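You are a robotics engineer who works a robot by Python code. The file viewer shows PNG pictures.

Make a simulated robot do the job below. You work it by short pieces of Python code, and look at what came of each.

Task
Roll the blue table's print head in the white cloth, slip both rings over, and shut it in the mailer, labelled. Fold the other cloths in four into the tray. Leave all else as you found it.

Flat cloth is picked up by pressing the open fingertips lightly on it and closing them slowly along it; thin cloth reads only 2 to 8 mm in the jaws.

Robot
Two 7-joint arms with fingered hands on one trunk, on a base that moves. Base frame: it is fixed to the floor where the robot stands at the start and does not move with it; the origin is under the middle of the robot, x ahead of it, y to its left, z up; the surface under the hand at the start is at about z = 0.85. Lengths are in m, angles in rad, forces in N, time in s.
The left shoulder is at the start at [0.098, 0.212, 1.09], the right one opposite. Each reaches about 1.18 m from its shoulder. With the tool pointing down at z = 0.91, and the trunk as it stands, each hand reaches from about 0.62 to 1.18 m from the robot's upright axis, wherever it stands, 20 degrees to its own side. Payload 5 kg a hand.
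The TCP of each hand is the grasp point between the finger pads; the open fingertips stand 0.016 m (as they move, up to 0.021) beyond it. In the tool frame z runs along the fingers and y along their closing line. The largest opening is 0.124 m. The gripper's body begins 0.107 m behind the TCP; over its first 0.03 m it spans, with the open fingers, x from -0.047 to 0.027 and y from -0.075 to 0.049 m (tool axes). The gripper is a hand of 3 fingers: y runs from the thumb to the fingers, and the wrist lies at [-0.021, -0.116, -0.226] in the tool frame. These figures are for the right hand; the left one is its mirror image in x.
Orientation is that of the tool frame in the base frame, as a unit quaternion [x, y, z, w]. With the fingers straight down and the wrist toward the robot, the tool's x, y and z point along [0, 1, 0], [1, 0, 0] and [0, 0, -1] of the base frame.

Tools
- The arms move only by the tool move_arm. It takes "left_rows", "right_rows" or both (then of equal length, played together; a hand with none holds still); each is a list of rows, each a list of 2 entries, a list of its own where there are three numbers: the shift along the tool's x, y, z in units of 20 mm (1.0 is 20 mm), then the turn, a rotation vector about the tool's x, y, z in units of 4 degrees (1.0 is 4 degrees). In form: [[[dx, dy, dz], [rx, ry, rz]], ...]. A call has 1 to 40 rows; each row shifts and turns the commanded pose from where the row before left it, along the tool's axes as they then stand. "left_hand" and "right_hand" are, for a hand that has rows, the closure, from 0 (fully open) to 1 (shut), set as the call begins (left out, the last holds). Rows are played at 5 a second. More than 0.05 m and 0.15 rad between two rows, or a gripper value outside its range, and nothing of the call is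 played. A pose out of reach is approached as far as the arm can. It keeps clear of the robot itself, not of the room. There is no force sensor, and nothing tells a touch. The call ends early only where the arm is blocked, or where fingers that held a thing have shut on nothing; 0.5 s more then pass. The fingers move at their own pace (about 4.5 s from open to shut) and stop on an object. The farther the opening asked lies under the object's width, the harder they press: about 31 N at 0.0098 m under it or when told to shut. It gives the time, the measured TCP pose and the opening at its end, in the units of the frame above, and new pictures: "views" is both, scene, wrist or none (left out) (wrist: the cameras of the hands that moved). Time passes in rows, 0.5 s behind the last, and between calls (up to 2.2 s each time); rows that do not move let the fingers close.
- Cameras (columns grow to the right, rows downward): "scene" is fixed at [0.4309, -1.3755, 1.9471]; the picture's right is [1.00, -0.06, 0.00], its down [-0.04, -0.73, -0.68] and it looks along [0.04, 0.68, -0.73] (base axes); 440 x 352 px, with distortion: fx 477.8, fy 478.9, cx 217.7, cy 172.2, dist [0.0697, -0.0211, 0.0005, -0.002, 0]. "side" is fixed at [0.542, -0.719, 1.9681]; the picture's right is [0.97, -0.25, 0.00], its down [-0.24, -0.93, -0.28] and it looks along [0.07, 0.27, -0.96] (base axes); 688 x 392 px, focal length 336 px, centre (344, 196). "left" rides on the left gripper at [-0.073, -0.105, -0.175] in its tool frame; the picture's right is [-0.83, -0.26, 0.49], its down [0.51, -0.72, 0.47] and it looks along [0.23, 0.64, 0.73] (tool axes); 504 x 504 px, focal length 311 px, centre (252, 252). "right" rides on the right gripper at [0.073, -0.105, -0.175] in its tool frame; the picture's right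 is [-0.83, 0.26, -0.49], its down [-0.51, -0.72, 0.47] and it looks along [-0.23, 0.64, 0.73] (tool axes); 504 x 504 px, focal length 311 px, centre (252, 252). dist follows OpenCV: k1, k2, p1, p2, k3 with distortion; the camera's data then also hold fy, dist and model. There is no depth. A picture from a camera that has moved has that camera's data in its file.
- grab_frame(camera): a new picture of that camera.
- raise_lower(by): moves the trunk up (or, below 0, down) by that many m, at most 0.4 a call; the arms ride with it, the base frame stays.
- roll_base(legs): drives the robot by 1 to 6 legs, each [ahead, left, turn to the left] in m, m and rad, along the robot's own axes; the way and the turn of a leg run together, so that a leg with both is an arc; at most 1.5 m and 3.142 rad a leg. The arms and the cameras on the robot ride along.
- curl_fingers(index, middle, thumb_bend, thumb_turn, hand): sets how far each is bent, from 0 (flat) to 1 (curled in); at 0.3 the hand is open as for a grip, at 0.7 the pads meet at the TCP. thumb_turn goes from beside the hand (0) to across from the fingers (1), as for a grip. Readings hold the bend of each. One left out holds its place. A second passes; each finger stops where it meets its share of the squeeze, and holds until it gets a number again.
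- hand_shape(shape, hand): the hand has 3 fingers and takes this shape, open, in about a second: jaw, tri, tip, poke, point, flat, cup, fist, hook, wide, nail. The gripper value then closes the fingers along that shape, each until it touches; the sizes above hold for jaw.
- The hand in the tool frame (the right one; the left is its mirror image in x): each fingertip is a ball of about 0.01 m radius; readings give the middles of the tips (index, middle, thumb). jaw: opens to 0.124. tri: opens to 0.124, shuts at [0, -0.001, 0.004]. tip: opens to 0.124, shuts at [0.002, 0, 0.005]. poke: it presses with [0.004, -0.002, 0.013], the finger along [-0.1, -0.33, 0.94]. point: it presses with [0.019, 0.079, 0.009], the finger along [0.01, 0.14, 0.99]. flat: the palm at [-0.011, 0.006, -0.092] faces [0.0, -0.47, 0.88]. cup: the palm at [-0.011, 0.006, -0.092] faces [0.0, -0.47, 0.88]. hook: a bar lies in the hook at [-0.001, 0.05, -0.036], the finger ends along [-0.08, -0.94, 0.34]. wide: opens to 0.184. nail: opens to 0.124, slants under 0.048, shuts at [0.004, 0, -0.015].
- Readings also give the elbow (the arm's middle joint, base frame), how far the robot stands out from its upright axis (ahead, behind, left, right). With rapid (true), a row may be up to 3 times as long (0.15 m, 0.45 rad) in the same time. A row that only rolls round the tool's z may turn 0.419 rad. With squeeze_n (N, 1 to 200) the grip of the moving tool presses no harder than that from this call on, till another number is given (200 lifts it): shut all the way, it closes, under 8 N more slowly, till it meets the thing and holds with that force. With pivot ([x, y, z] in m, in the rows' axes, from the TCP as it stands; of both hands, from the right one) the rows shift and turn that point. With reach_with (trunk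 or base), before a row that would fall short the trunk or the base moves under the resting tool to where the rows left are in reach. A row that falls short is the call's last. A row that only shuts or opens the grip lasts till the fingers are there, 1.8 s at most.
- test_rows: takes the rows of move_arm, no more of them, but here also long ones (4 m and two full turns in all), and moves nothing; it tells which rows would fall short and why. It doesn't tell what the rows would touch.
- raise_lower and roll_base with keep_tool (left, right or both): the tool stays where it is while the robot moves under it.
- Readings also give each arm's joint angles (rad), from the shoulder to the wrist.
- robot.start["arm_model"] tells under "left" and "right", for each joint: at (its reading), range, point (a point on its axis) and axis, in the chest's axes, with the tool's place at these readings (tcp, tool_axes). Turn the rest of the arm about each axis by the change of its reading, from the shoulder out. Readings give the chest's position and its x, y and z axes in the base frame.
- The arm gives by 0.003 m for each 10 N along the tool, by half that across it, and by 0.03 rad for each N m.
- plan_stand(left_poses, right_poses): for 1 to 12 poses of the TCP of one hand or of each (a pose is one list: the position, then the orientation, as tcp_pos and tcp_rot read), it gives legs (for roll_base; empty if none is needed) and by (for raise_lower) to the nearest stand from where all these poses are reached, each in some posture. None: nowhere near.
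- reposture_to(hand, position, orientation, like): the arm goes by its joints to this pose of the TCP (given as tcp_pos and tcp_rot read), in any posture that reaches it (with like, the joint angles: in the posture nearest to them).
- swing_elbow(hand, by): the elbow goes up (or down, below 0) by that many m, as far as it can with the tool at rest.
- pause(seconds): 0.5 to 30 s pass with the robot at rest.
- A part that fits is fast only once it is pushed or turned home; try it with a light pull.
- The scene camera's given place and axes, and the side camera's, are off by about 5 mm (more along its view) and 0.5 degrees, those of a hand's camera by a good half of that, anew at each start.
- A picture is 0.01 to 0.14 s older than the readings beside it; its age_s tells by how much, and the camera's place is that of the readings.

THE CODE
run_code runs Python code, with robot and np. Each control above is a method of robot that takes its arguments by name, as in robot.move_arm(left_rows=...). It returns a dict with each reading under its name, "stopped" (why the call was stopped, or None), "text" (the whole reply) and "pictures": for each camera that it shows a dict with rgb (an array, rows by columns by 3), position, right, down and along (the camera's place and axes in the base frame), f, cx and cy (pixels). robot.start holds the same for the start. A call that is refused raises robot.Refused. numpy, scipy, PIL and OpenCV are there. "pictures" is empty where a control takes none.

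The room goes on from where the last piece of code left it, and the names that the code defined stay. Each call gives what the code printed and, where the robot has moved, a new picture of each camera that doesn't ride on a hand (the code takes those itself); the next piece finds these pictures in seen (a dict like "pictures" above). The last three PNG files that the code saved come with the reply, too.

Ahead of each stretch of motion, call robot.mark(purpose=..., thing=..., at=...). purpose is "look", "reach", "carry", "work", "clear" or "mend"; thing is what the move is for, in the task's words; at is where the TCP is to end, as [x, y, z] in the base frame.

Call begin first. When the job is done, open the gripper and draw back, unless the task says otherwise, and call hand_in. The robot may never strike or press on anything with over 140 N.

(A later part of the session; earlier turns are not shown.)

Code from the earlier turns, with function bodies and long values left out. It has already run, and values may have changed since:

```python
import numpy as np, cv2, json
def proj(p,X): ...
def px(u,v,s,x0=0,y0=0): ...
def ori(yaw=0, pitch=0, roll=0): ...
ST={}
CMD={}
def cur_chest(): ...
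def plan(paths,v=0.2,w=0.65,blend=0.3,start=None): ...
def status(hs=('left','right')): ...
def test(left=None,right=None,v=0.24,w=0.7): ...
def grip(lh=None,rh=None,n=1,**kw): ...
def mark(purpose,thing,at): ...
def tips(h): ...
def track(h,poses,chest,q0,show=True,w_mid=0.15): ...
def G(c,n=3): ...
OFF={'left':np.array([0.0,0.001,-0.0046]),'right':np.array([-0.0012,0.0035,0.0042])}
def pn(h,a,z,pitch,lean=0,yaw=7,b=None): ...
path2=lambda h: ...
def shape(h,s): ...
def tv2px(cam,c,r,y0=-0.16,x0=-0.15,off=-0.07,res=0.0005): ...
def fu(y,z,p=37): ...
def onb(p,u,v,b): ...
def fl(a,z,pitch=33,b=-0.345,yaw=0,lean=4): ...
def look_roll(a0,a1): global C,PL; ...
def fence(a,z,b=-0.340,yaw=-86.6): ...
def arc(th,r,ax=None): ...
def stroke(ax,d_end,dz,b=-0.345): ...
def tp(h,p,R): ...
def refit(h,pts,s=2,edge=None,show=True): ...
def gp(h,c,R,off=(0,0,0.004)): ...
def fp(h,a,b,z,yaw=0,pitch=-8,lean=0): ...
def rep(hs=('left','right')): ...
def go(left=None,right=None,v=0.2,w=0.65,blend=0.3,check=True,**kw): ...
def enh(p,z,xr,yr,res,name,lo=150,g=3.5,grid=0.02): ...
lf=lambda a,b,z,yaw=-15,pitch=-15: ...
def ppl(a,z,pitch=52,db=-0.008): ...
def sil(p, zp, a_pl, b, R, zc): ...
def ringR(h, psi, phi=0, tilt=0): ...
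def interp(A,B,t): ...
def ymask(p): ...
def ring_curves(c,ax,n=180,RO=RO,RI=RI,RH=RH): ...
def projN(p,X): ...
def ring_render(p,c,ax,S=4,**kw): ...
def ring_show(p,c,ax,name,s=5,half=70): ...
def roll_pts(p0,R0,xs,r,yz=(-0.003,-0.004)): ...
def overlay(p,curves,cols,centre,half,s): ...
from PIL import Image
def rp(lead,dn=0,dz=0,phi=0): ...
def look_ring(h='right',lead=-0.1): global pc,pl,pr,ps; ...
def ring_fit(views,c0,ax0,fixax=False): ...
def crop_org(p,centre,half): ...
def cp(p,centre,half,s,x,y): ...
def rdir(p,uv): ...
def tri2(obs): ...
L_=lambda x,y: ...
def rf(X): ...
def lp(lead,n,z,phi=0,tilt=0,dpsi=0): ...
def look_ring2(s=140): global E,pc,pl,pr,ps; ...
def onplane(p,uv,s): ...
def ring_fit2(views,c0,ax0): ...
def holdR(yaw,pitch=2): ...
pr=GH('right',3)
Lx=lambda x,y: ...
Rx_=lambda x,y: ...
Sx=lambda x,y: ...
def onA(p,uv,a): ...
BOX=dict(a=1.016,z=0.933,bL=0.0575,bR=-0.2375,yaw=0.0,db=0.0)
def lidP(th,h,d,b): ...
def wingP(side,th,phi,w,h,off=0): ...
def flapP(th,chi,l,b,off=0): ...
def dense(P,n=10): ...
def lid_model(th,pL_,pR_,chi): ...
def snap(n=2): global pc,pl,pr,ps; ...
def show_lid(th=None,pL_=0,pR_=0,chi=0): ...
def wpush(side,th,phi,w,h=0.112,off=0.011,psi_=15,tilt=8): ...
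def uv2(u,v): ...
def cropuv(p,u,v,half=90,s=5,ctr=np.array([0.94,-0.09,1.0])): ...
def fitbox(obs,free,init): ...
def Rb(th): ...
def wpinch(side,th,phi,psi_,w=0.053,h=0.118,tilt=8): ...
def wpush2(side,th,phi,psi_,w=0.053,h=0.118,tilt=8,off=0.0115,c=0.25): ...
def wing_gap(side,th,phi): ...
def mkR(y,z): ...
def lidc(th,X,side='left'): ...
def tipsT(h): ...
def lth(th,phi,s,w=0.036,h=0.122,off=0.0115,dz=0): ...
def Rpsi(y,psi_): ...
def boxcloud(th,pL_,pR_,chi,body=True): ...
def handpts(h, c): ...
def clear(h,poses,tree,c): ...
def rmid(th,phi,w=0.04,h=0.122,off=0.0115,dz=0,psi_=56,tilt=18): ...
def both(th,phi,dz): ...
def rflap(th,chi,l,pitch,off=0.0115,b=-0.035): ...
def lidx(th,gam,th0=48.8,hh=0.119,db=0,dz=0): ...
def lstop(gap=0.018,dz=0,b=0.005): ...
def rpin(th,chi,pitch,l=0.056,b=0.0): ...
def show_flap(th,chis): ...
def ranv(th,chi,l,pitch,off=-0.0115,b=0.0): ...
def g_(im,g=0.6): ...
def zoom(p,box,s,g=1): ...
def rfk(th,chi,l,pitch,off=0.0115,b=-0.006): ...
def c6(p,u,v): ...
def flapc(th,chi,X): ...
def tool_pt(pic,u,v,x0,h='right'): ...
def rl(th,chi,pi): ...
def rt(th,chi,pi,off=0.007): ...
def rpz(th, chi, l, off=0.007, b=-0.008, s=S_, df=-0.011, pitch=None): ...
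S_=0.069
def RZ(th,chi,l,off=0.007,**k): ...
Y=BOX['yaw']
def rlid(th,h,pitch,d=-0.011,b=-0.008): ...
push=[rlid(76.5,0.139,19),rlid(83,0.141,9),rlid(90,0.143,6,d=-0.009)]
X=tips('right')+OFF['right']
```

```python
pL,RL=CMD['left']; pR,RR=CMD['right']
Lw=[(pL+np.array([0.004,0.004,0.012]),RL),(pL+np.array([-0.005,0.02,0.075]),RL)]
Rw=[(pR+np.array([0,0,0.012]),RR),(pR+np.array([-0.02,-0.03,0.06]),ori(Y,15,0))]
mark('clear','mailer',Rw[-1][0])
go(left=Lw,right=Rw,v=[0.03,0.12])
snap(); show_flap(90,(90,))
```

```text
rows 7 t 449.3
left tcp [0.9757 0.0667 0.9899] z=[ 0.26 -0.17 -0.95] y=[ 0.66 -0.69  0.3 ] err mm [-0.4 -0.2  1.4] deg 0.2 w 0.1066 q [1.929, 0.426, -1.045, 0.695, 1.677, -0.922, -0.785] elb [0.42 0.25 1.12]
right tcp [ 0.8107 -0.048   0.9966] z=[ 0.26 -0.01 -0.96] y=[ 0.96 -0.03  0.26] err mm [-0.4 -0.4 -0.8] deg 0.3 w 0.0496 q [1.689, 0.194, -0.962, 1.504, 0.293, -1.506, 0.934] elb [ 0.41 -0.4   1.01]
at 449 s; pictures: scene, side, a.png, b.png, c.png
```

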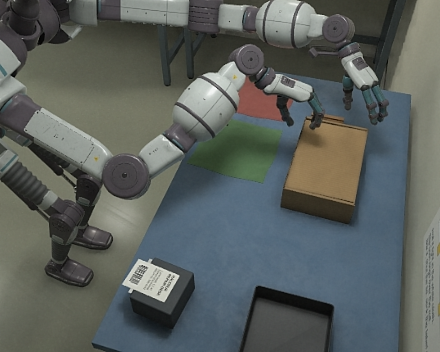

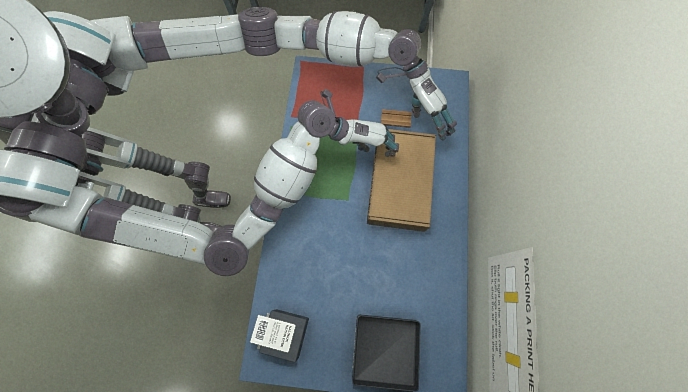

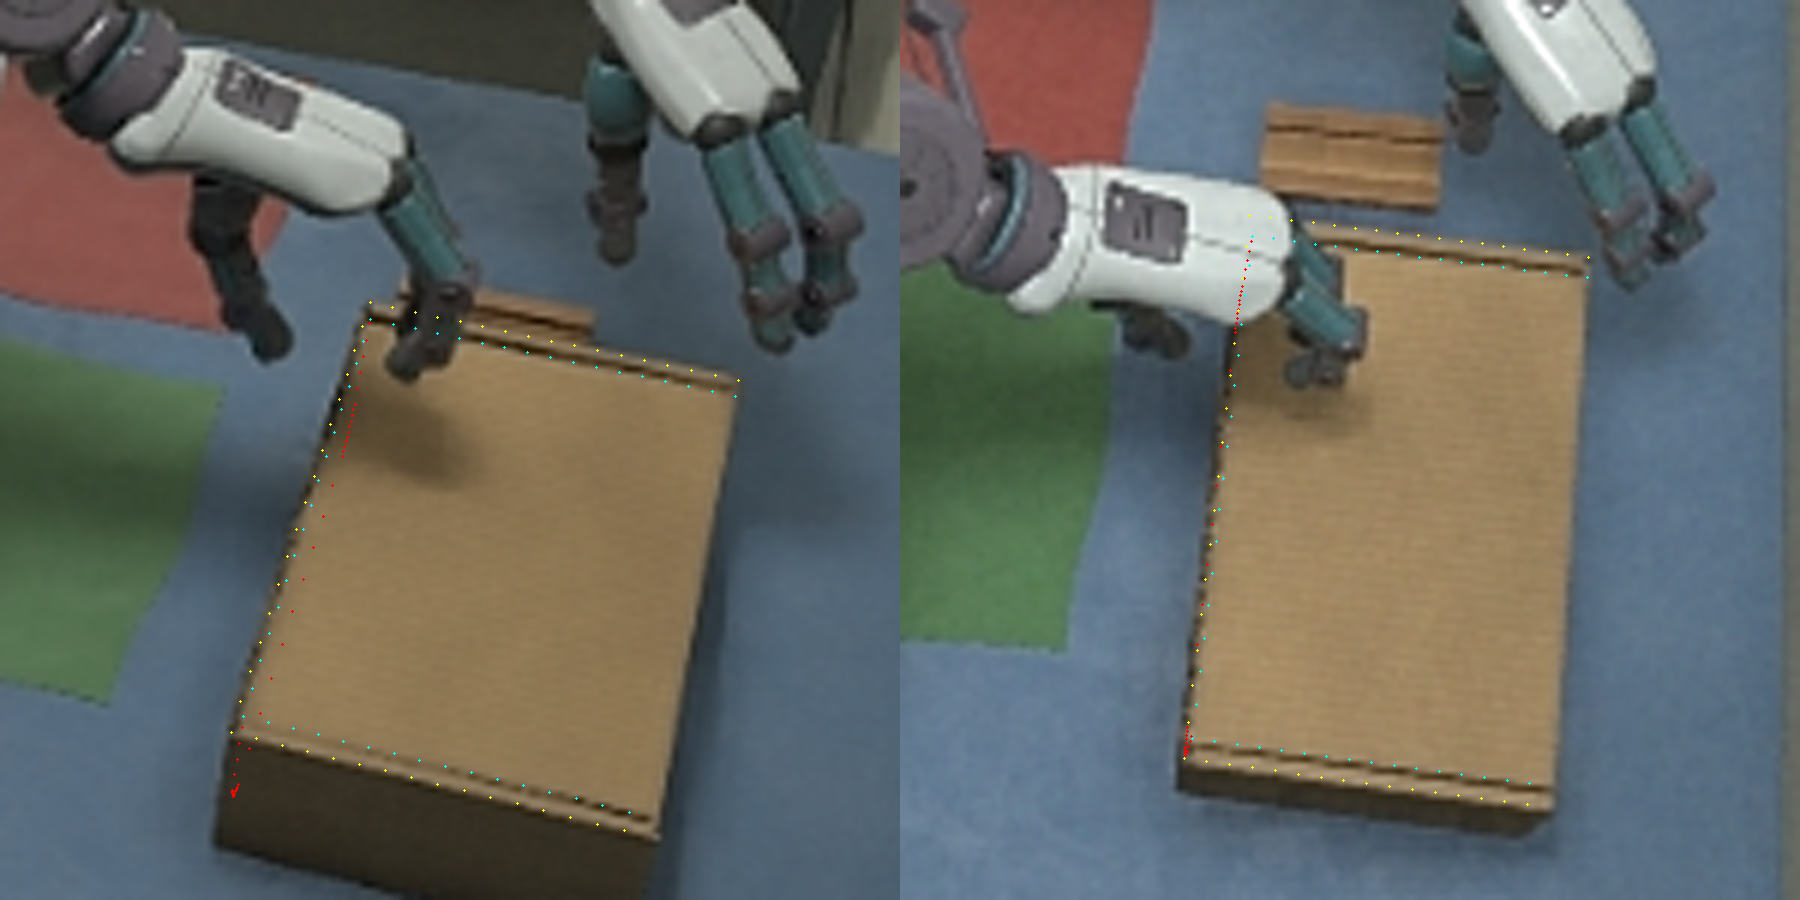

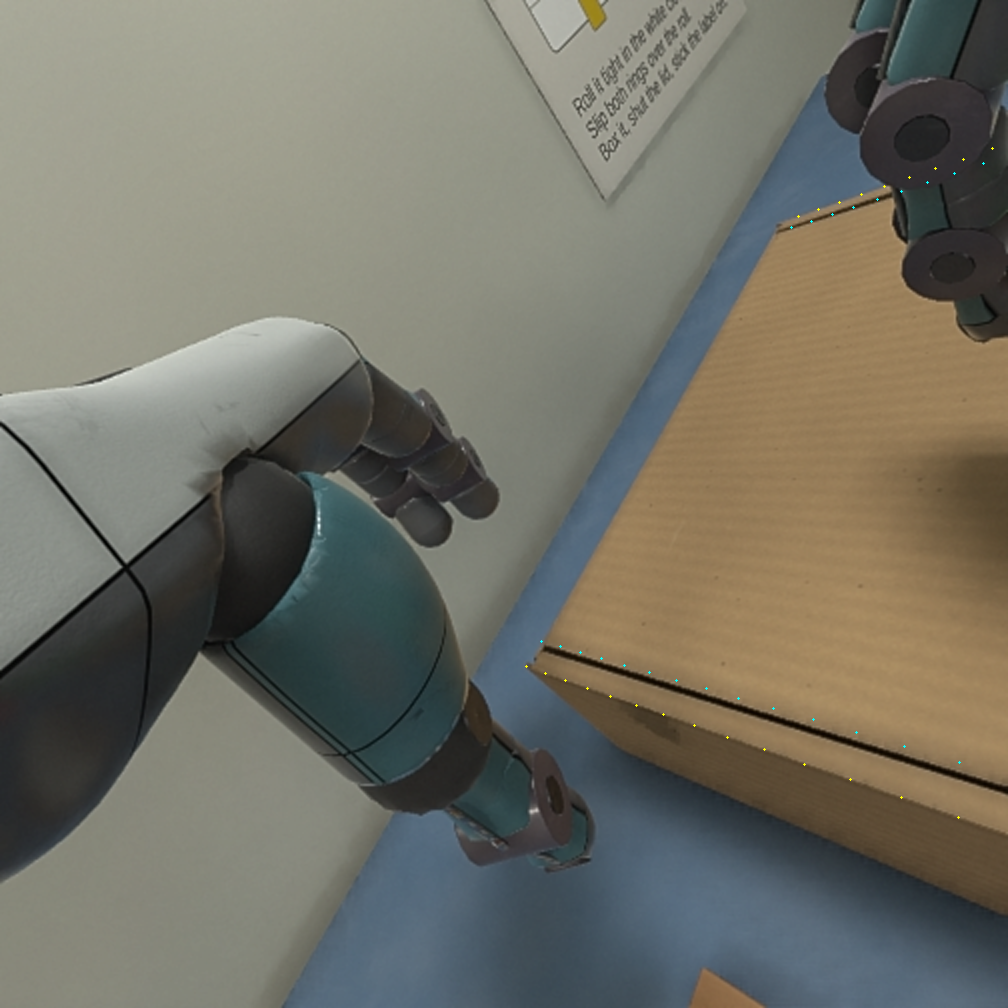

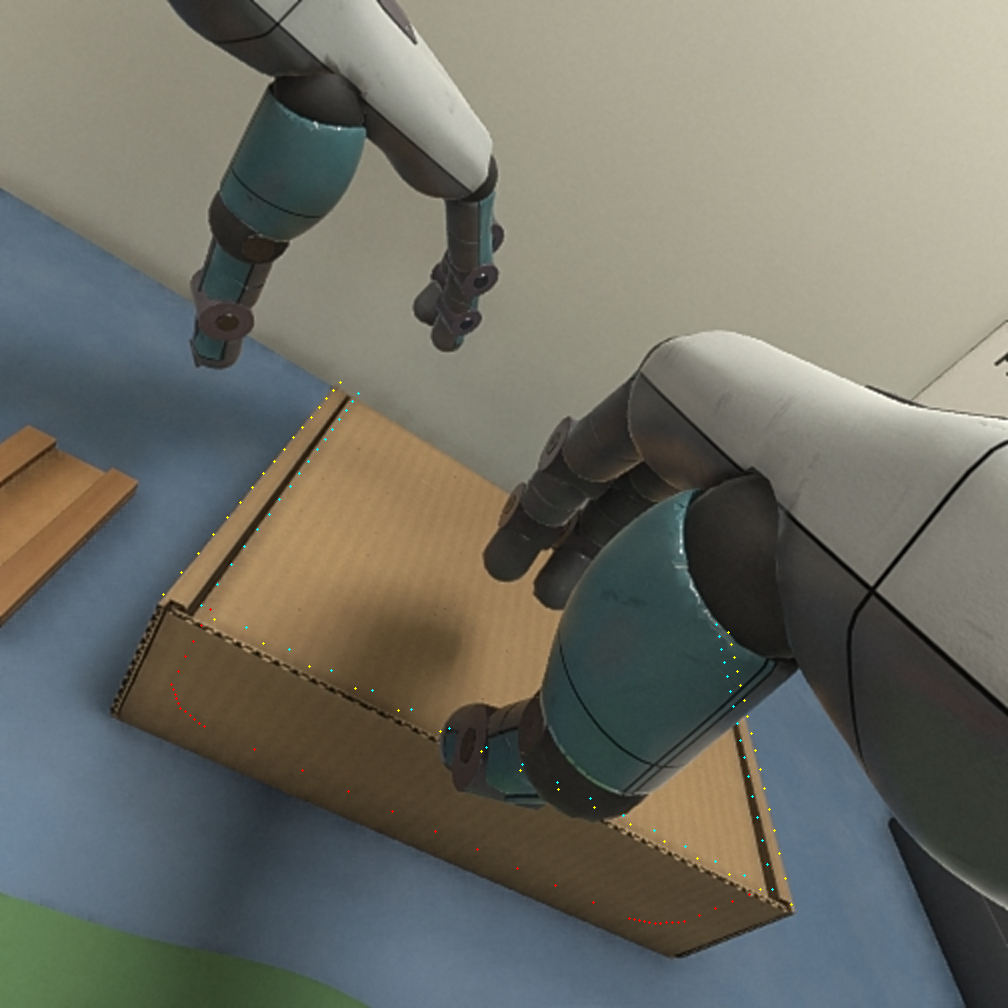

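```python
ps=G('side',6); pc=G('scene',6)
C=np.array([[0.623,-0.588,0.922],[0.613,-0.666,0.922],[0.498,-0.651,0.922],[0.508,-0.574,0.922]])
cur=[dense(np.vstack([C,C[:1]]),6)]
Image.fromarray(np.hstack([overlay(pc,cur,[(255,0,0)],np.array([0.56,-0.62,0.91]),45,10),overlay(ps,cur,[(255,0,0)],np.array([0.56,-0.62,0.91]),45,10)])).save('a.png')
```

```text
at 449 s; pictures: a.png
```

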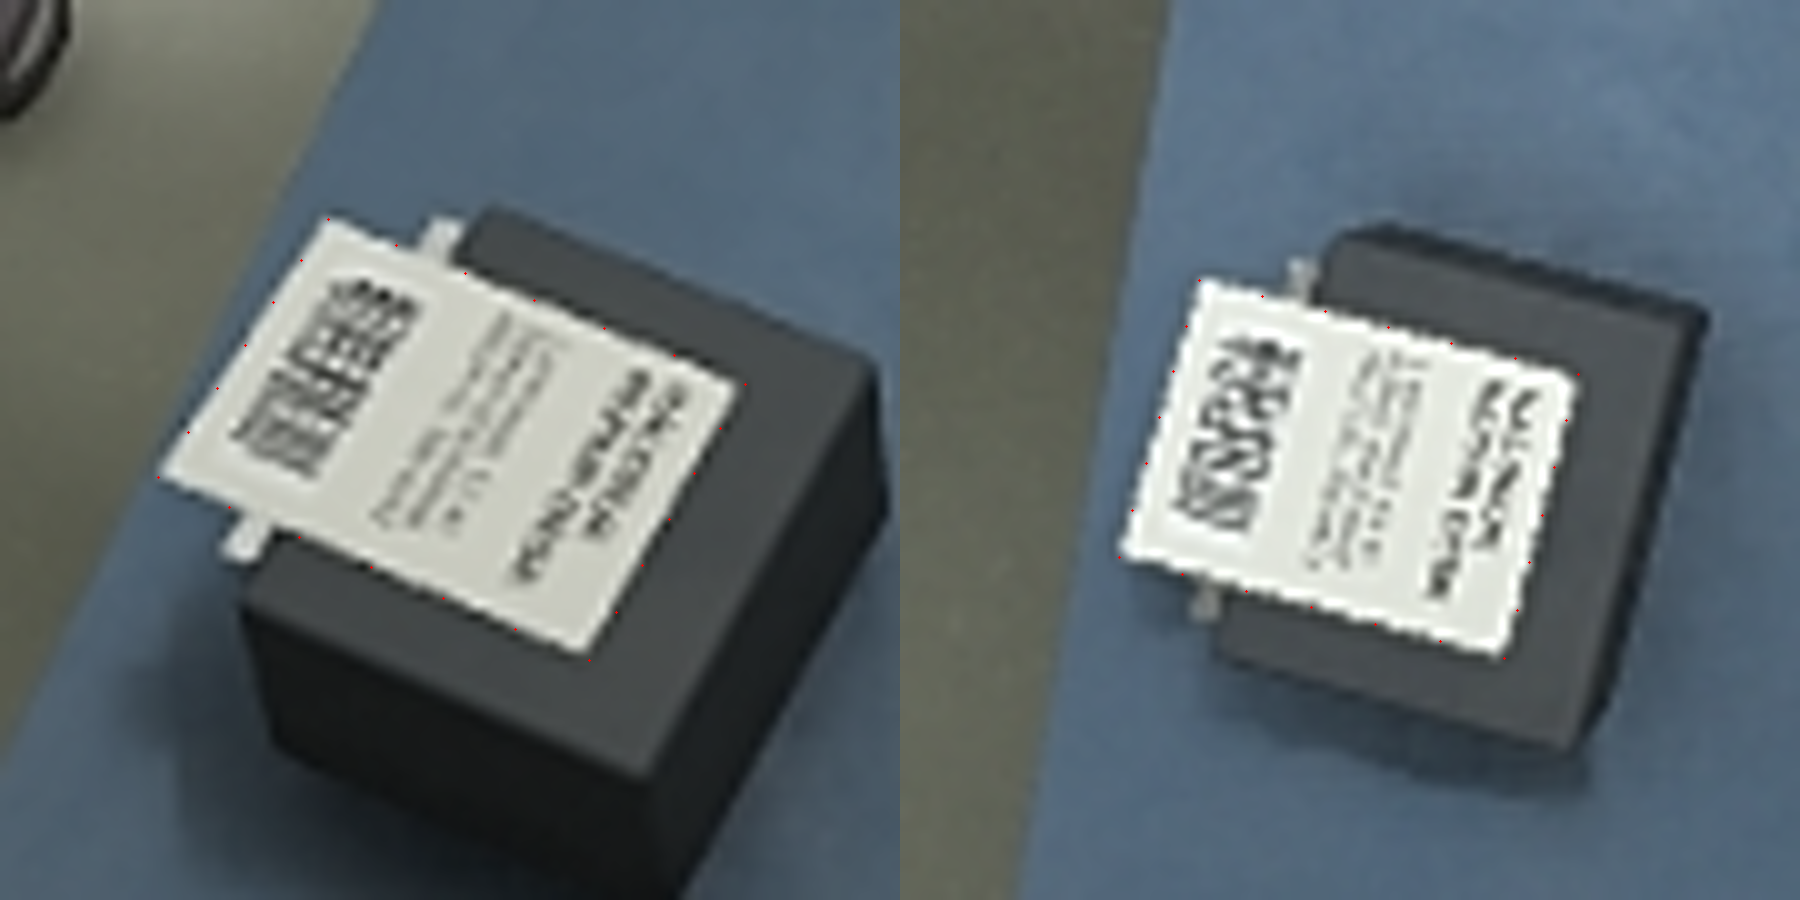

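```python
LY=-7.0; LE=np.array([0.503,-0.6125,0.922]); eL=np.array([np.cos(np.radians(LY)),np.sin(np.radians(LY)),0])
def rlab(s,dz=0,pitch=85): return gp('right',LE+s*eL+[0,0,dz],ori(LY,pitch,0),(-0.002,0,0.004))
way=[(np.array([0.70,-0.24,1.02]),ori(-4,35,0)),(np.array([0.52,-0.47,0.99]),ori(-6,62,0)),rlab(-0.04,0.004,82)]
test(right=way+[rlab(0.011)])
P=plan({'right':way+[rlab(0.011)]},0.25,0.6,0.3)['right']
track('right',P[::2]+P[-1:],cur_chest(),q0=ST['right_joint angles'])
print(ST.keys()); print({k:v for k,v in ST.items() if 'stand' in k or 'out' in k})
```

```text
test(16 rows, step 1): every row is in reach
right fingertips at the last pose, as now bent (base frame): [[0.274, -0.753, 0.949], [0.263, -0.775, 0.95], [0.264, -0.757, 0.881]]
r [ 0.8  -0.06  1.  ] err 0.000 q [ 1.69  0.23 -0.98  1.56  0.29 -1.51  0.96] marg 0.49 j6 elb [ 0.41 -0.42  1.01] wr [ 0.63 -0.08  1.18]
r [ 0.76 -0.14  1.01] err 0.000 q [ 1.63  0.44 -1.    1.84  0.22 -1.51  1.04] marg 0.50 j6 elb [ 0.38 -0.52  0.99] wr [ 0.56 -0.15  1.17]
r [ 0.71 -0.22  1.02] err 0.000 q [ 1.54  0.65 -0.98  2.07  0.12 -1.46  1.11] marg 0.44 j4 elb [ 0.32 -0.6   0.99] wr [ 0.49 -0.23  1.14]
r [ 0.66 -0.3   1.01] err 0.000 q [ 1.39  0.87 -0.95  2.27 -0.05 -1.37  1.21] marg 0.24 j4 elb [ 0.24 -0.69  0.98] wr [ 0.42 -0.3   1.1 ]
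r [ 0.6  -0.37  1.  ] err 0.000 q [ 1.18  1.11 -0.89  2.41 -0.29 -1.24  1.4 ] marg 0.10 j4 elb [ 0.13 -0.75  1.01] wr [ 0.35 -0.37  1.06]
r [ 0.54 -0.45  0.99] err 0.000 q [ 0.92  1.37 -0.84  2.47 -0.66 -1.17  1.76] marg 0.04 j4 elb [ 0.04 -0.8   1.08] wr [ 0.28 -0.44  1.01]
r [ 0.5  -0.53  0.96] err 0.000 q [ 0.71  1.55 -0.91  2.37 -1.1  -1.29  2.19] marg 0.14 j4 elb [-0.   -0.82  1.15] wr [ 0.24 -0.52  0.93]
r [ 0.47 -0.6   0.93] err 0.000 q [ 0.61  1.55 -0.98  2.17 -1.39 -1.48  2.45] marg 0.34 j4 elb [-0.01 -0.82  1.15] wr [ 0.23 -0.59  0.85]
r [ 0.51 -0.62  0.92] err 0.000 q [ 0.63  1.46 -0.93  2.03 -1.45 -1.44  2.5 ] marg 0.48 j4 elb [ 0.   -0.81  1.1 ] wr [ 0.28 -0.61  0.82]
r [ 0.51 -0.62  0.92] err 0.000 q [ 0.62  1.45 -0.91  2.03 -1.45 -1.44  2.5 ] marg 0.48 j4 elb [ 0.   -0.81  1.1 ] wr [ 0.28 -0.61  0.82]
dict_keys(['stopped', 'text', 'clock', 'left_tcp_pos', 'left_tcp_rot', 'left_width', 'left_shape', 'left_bend', 'left_fingertips', 'left_joint angles', 'left_elbow', 'right_tcp_pos', 'right_tcp_rot', 'right_width', 'right_shape', 'right_bend', 'right_fingertips', 'right_joint angles', 'right_elbow', 'trunk travel left (down, up)', 'robot x, y, heading', 'stands out', 'chest position', 'chest axes', 'arm_model', "left joints allow a turn about the tool's z of", "right joints allow a turn about the tool's z of", 'right hand out of reach, approached as far as the arm can', 'taken'])
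{'stands out': [1.16, 0.28, 0.48, 0.36], "left joints allow a turn about the tool's z of": [0.175, -1.571], "right joints allow a turn about the tool's z of": [1.222, -2.618], 'right hand out of reach, approached as far as the arm can': 'row 8 (row 8: the arm is stretched; short by 0.009 m and 0.017 rad)'}
at 449 s; pictures: scene, side
```

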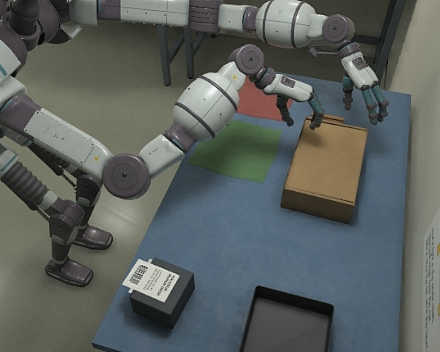

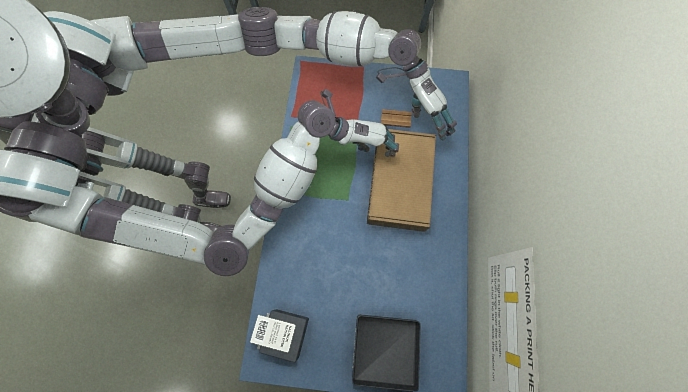

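```python
way=[(np.array([0.73,-0.28,1.01]),ori(-4,38,0)),(np.array([0.57,-0.52,1.0]),ori(-6,66,0)),(np.array([0.47,-0.595,0.975]),ori(-7,78,0)),rlab(-0.04,0.002,84)]
P=plan({'right':way},0.25,0.6,0.3)['right']
track('right',P[::3]+P[-1:],cur_chest(),q0=ST['right_joint angles'])
mark('reach','label',rlab(0.011)[0])
go(right=way,v=[0.22,0.22,0.2,0.12],w=0.6,rh=0.72)
snap(3)
print(tipsT('right'))
Image.fromarray(overlay(pr,cur,[(255,0,0)],LE,252,2)).save('b.png')
Image.fromarray(np.hstack([overlay(pc,cur,[(255,0,0)],np.array([0.5,-0.62,0.91]),45,10),overlay(ps,cur,[(255,0,0)],np.array([0.5,-0.62,0.91]),45,10)])).save('a.png')
```

```text
r [ 0.81 -0.06  1.  ] err 0.000 q [ 1.68  0.24 -0.97  1.56  0.29 -1.51  0.95] marg 0.50 j6 elb [ 0.41 -0.42  1.01] wr [ 0.63 -0.08  1.18]
r [ 0.76 -0.2   1.01] err 0.000 q [ 1.57  0.56 -0.97  1.92  0.15 -1.41  1.05] marg 0.59 j4 elb [ 0.34 -0.57  0.98] wr [ 0.54 -0.21  1.14]
r [ 0.69 -0.33  1.01] err 0.000 q [ 1.35  0.9  -0.9   2.18 -0.08 -1.22  1.21] marg 0.33 j4 elb [ 0.22 -0.7   0.98] wr [ 0.45 -0.34  1.09]
r [ 0.61 -0.46  1.  ] err 0.000 q [ 0.98  1.26 -0.75  2.32 -0.54 -1.03  1.66] marg 0.19 j4 elb [ 0.07 -0.79  1.04] wr [ 0.36 -0.46  1.02]
r [ 0.51 -0.56  0.99] err 0.000 q [ 0.61  1.61 -0.79  2.32 -1.13 -1.29  2.31] marg 0.20 j4 elb [-0.   -0.82  1.18] wr [ 0.26 -0.56  0.94]
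r [ 0.46 -0.61  0.92] err 0.000 q [ 0.5   1.53 -0.91  2.13 -1.46 -1.55  2.49] marg 0.39 j4 elb [-0.01 -0.82  1.14] wr [ 0.22 -0.6   0.83]
r [ 0.46 -0.61  0.92] err 0.000 q [ 0.5   1.53 -0.9   2.13 -1.46 -1.55  2.49] marg 0.39 j4 elb [-0.01 -0.82  1.14] wr [ 0.22 -0.6   0.83]
rows 20 t 454.0
right tcp [ 0.4607 -0.6109  0.9176] z=[ 0.99 -0.12 -0.11] y=[ 0.11 -0.01  0.99] err mm [ 0.1  0.2 -0.8] deg 0.3 w 0.0342 q [0.482, 1.534, -0.888, 2.124, -1.461, -1.543, 2.494] elb [-0.01 -0.82  1.14]
[[ 0.0073  0.0269  0.0046]
 [-0.0157  0.027   0.0043]
 [-0.0002 -0.0282  0.0027]]
at 454 s; pictures: scene, side, b.png, a.png
```

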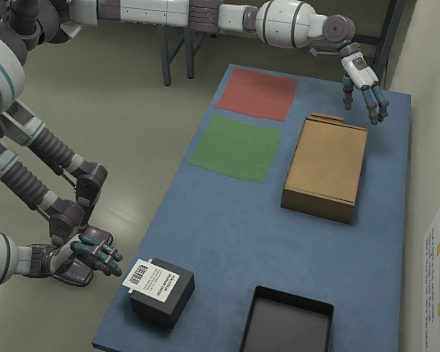

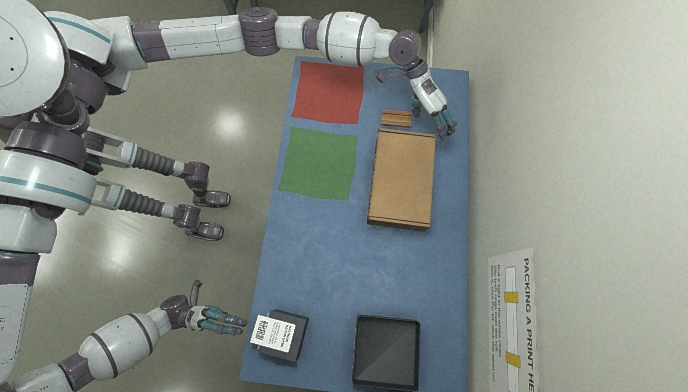

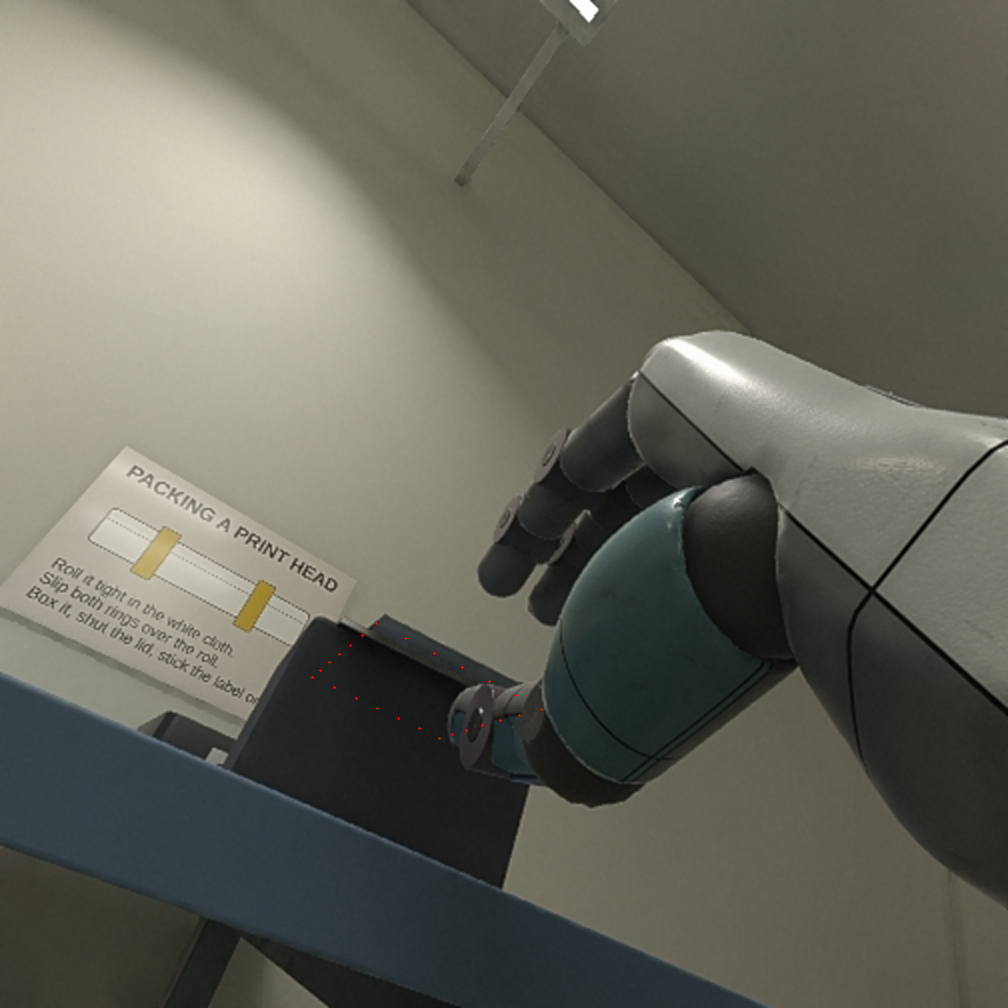

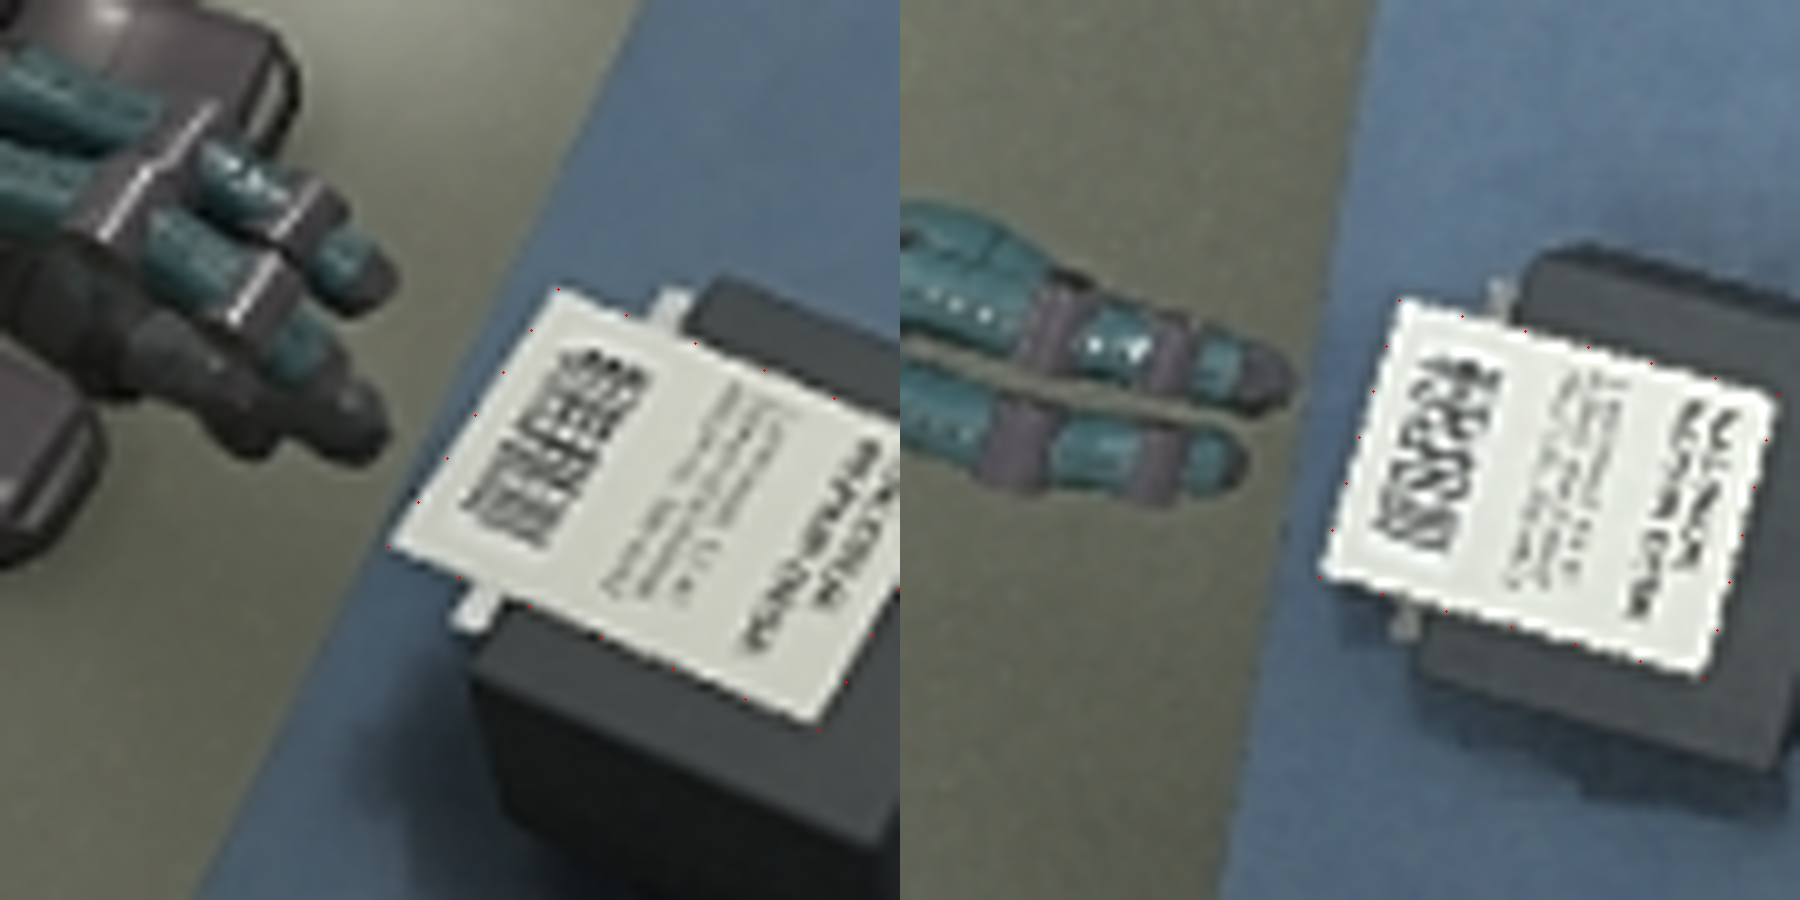

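```python
def cuv(p,centre,half,s,u,v):
    uv=np.ravel(proj(p,centre)); H_,W_=p['rgb'].shape[:2]
    x0=int(np.clip(uv[0]-half,0,W_-2*half)); y0=int(np.clip(uv[1]-half,0,H_-2*half))
    return ((u+0.5)/s-0.5+x0,(v+0.5)/s-0.5+y0)
ce=np.array([0.5,-0.62,0.91])
T=tips('right')
for i,(a,b) in enumerate([((366,283),(333,376)),((320,372),(317,462)),((358,433),(365,378))]):
    X,e=tri2([(pc,cuv(pc,ce,45,10,*a)),(ps,cuv(ps,ce,45,10,*b))]); print(i,X.round(4),e,'true-told',((X-T[i])*1000).round(1))
for n,a,b in[('NL',(560,288),(500,297)),('NR',(388,545),(420,576)),('FR',(815,725),(802,678))]:
    print(n,tri2([(pc,cuv(pc,ce,45,10,*a)),(ps,cuv(ps,ce,45,10,*b))]))
Image.fromarray(np.array(zoom(pr,(150,270,290,390),9,0.55))).save('a.png')
for uv in[(385,613),(343,617)]:
    d=rdir(pr,px(*uv,2)); o=pr['position']
    for z in(0.92,0.922,0.924): print(uv,(o+d*(z-o[2])/d[2]).round(4))
```

```text
0 [ 0.4698 -0.5973  0.9432] [0.8, 0.8] true-told [ 0.9  7.3 -0.6]
1 [ 0.4684 -0.6211  0.9394] [0.6, 0.6] true-told [ 2.5  6.3 -4.6]
2 [ 0.4612 -0.6039  0.88  ] [0.1, 0.1] true-told [ 0.9  7.2 -9.2]
NL (array([ 0.50794191, -0.57310278,  0.92112143]), [0.1, 0.1])
NR (array([ 0.49817325, -0.65070202,  0.92251267]), [0.3, 0.3])
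FR (array([ 0.61235145, -0.66571292,  0.9237659 ]), [0.2, 0.2])
(385, 613) [ 0.4896 -0.5701  0.92  ]
(385, 613) [ 0.4946 -0.5715  0.922 ]
(385, 613) [ 0.4996 -0.573   0.924 ]
(343, 617) [ 0.5147 -0.5629  0.92  ]
(343, 617) [ 0.5204 -0.5642  0.922 ]
(343, 617) [ 0.526  -0.5655  0.924 ]
at 454 s; pictures: a.png
```

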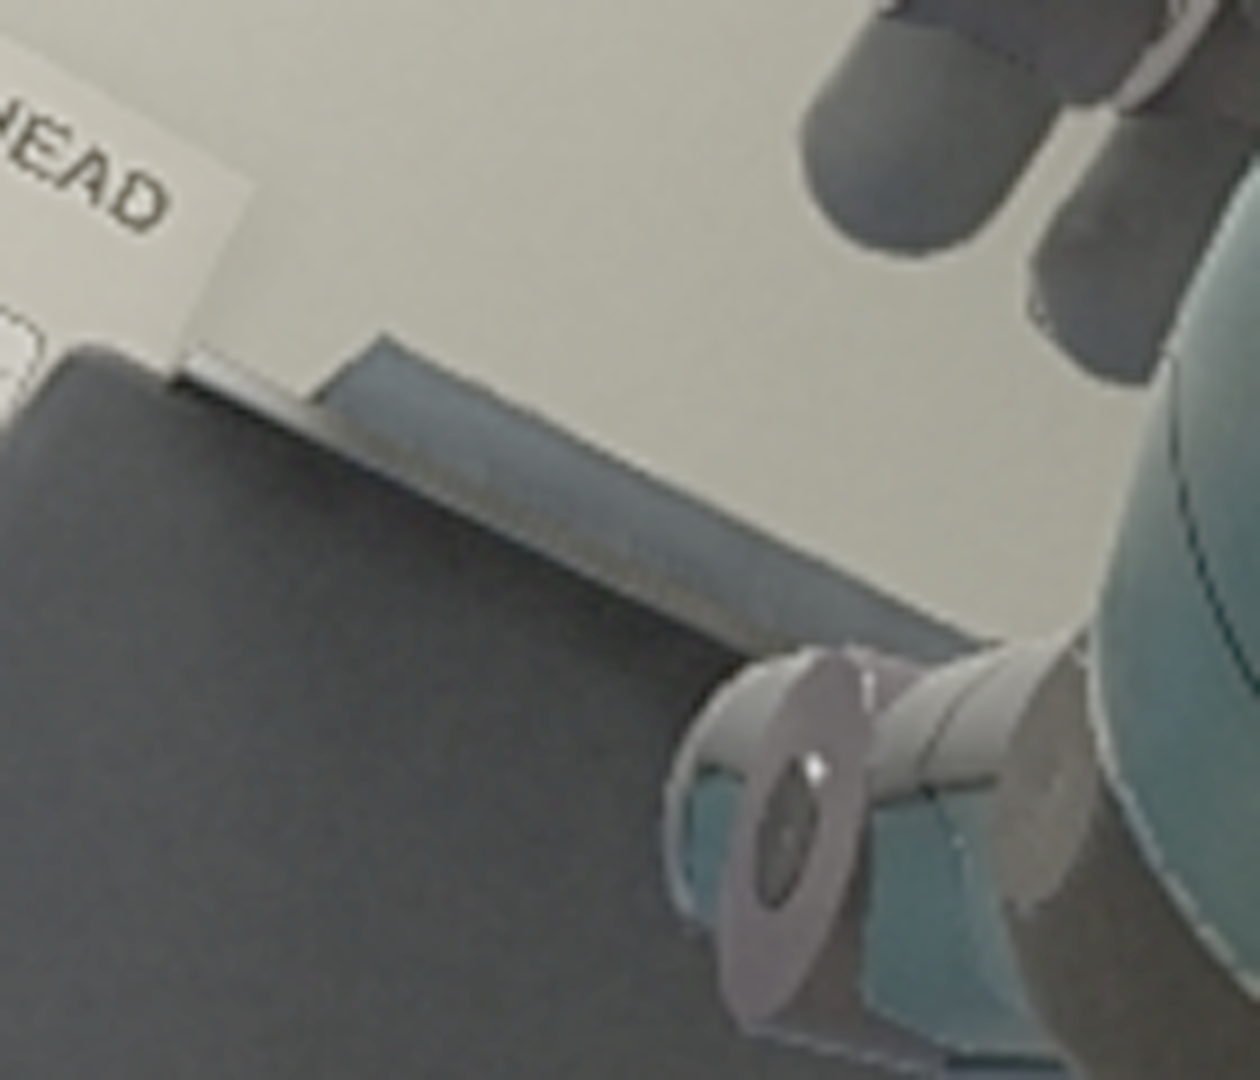

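```python
OFF['right']=np.array([0.001,0.007,-0.001]); LE[2]=0.922
g=rlab(0.012,0.0005,86)
mark('reach','label',g[0])
go(right=[g],v=0.08)
grip(rh=1.0,n=2,squeeze_n=14)
print(tipsT('right'),ST['right_width'])
snap(3)
Image.fromarray(np.array(zoom(pr,(130,210,350,400),6,0.6))).save('b.png')
Image.fromarray(np.hstack([overlay(pc,cur,[(255,0,0)],np.array([0.54,-0.62,0.91]),45,10),overlay(ps,cur,[(255,0,0)],np.array([0.54,-0.62,0.91]),45,10)])).save('a.png')
```

```text
rows 5 t 455.4
right tcp [ 0.51   -0.6186  0.9232] z=[ 0.99 -0.12 -0.07] y=[ 0.07 -0.01  1.  ] err mm [-0.2 -0.1 -0.6] deg 0.3 w 0.0342 q [0.546, 1.454, -0.829, 2.035, -1.466, -1.438, 2.505] elb [-0.   -0.81  1.1 ]
rows 2 t 457.6
right tcp [ 0.5109 -0.6188  0.9233] z=[ 0.99 -0.12 -0.07] y=[ 0.07 -0.01  1.  ] err mm [ 0.7 -0.4 -0.5] deg 0.3 w 0.0006 q [0.546, 1.454, -0.829, 2.035, -1.466, -1.436, 2.505] elb [-0.   -0.81  1.1 ]
[[ 0.0091  0.0088  0.0035]
 [-0.015   0.01    0.0055]
 [ 0.001  -0.0078  0.0033]] 0.0006
at 458 s; pictures: scene, side, b.png, a.png
```

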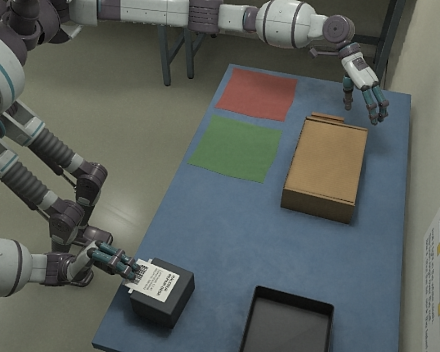

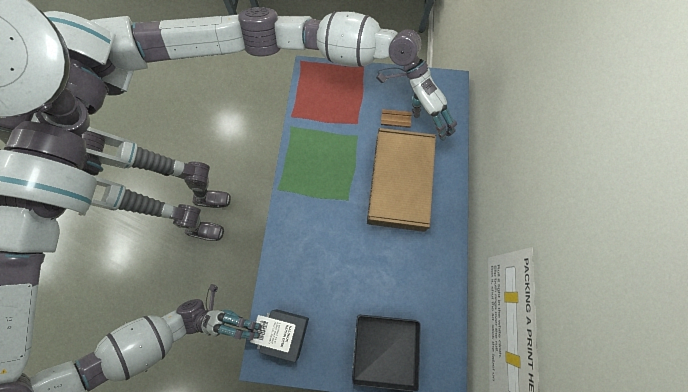

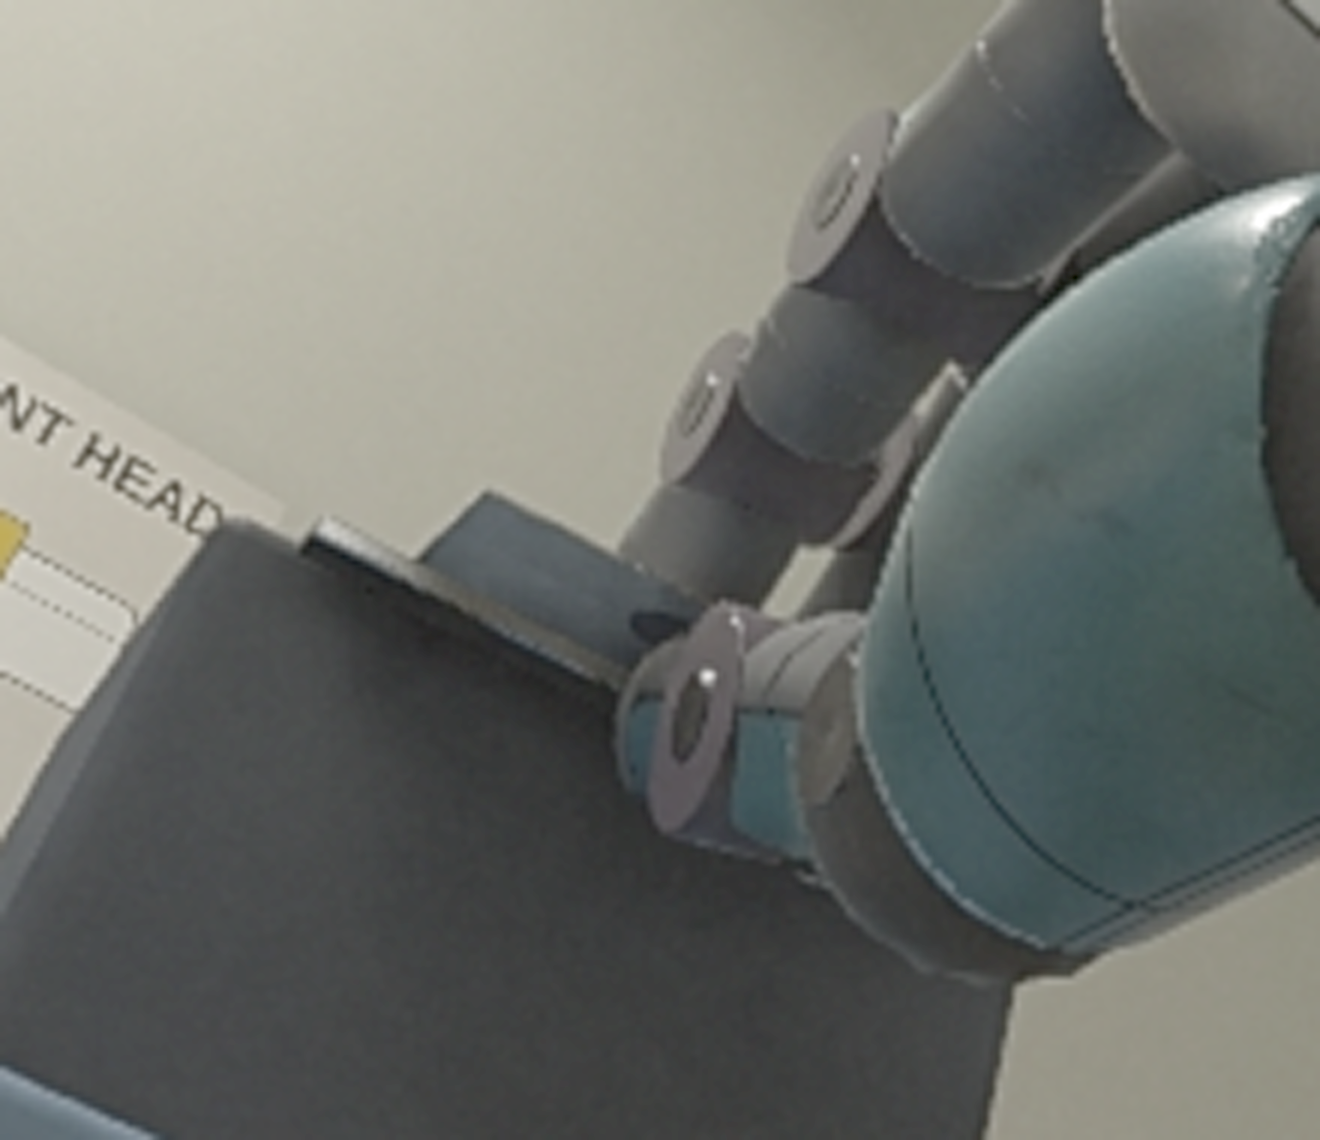

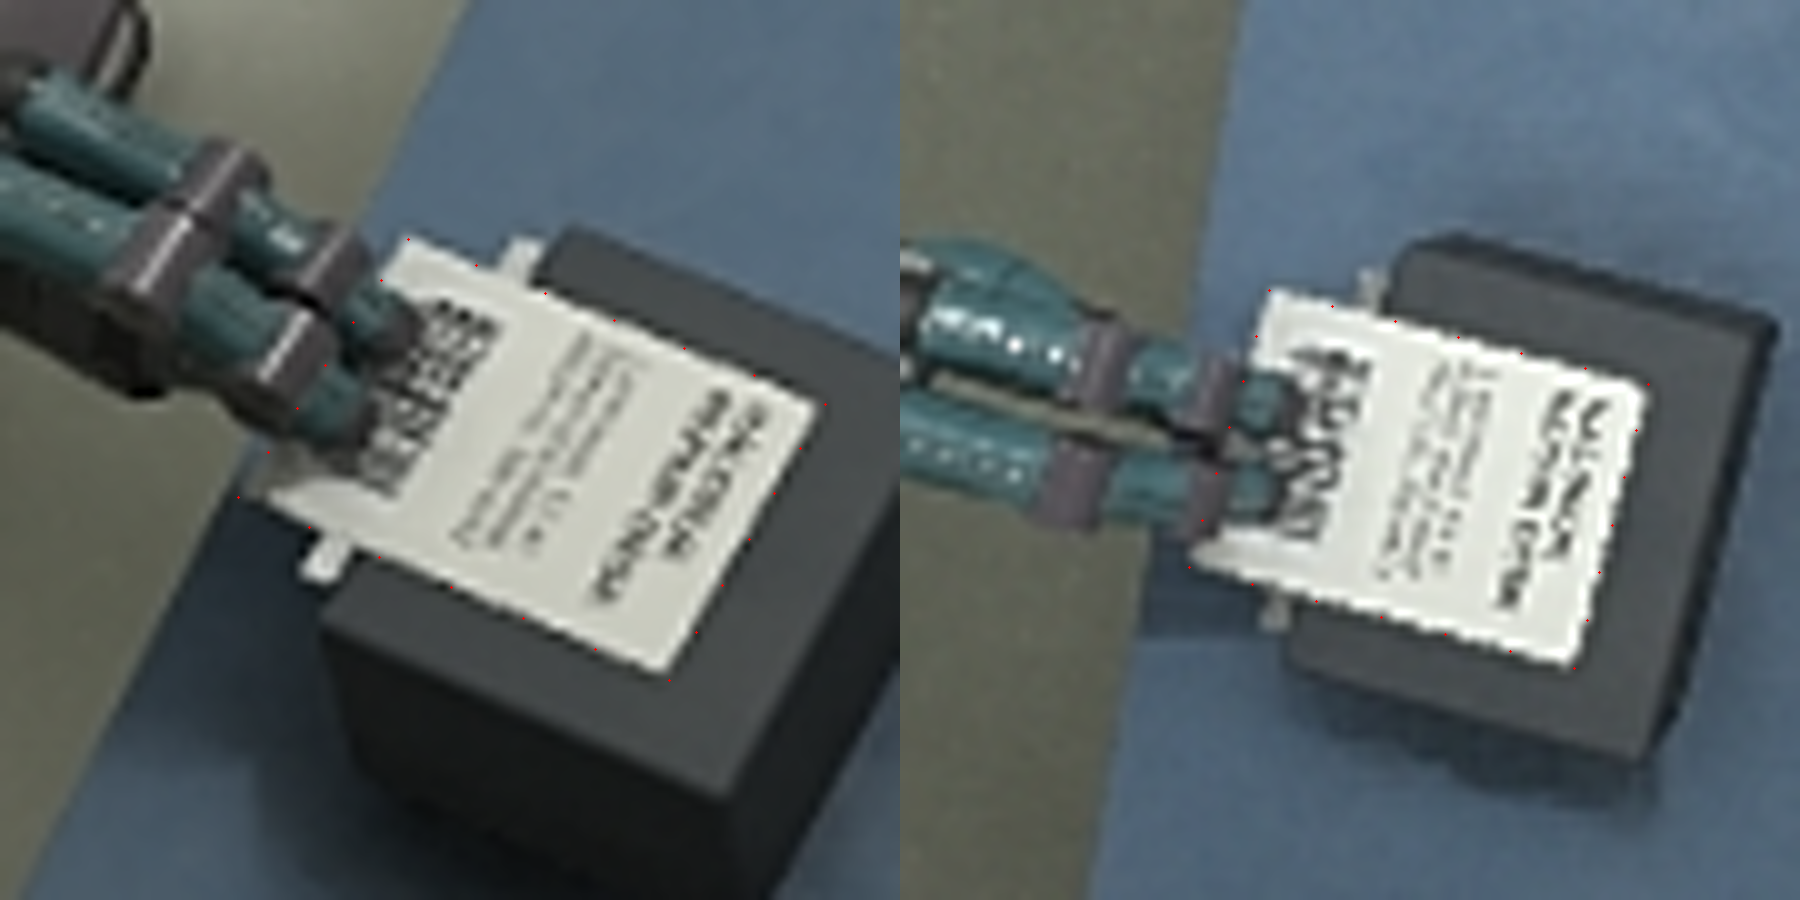

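```python
g=rlab(0.012,0.03,84)
mark('carry','label',g[0])
go(right=[g],v=0.03)
print(tipsT('right'),ST['right_width'])
snap(3)
Image.fromarray(np.array(zoom(pr,(110,210,350,420),5,0.6))).save('b.png')
Image.fromarray(np.hstack([overlay(pc,cur,[(255,0,0)],np.array([0.54,-0.62,0.91]),45,10),overlay(ps,cur,[(255,0,0)],np.array([0.54,-0.62,0.91]),45,10)])).save('a.png')
```

```text
rows 7 t 459.5
right tcp [ 0.5102 -0.6183  0.9527] z=[ 0.99 -0.12 -0.1 ] y=[ 0.1  -0.01  0.99] err mm [ 0.   0.2 -0.7] deg 0.2 w 0.0006 q [0.546, 1.529, -0.812, 2.105, -1.389, -1.426, 2.492] elb [-0.   -0.82  1.14]
[[ 0.0091  0.0088  0.0035]
 [-0.0153  0.0081  0.0044]
 [ 0.001  -0.0078  0.0033]] 0.0006
at 460 s; pictures: scene, side, b.png, a.png
```

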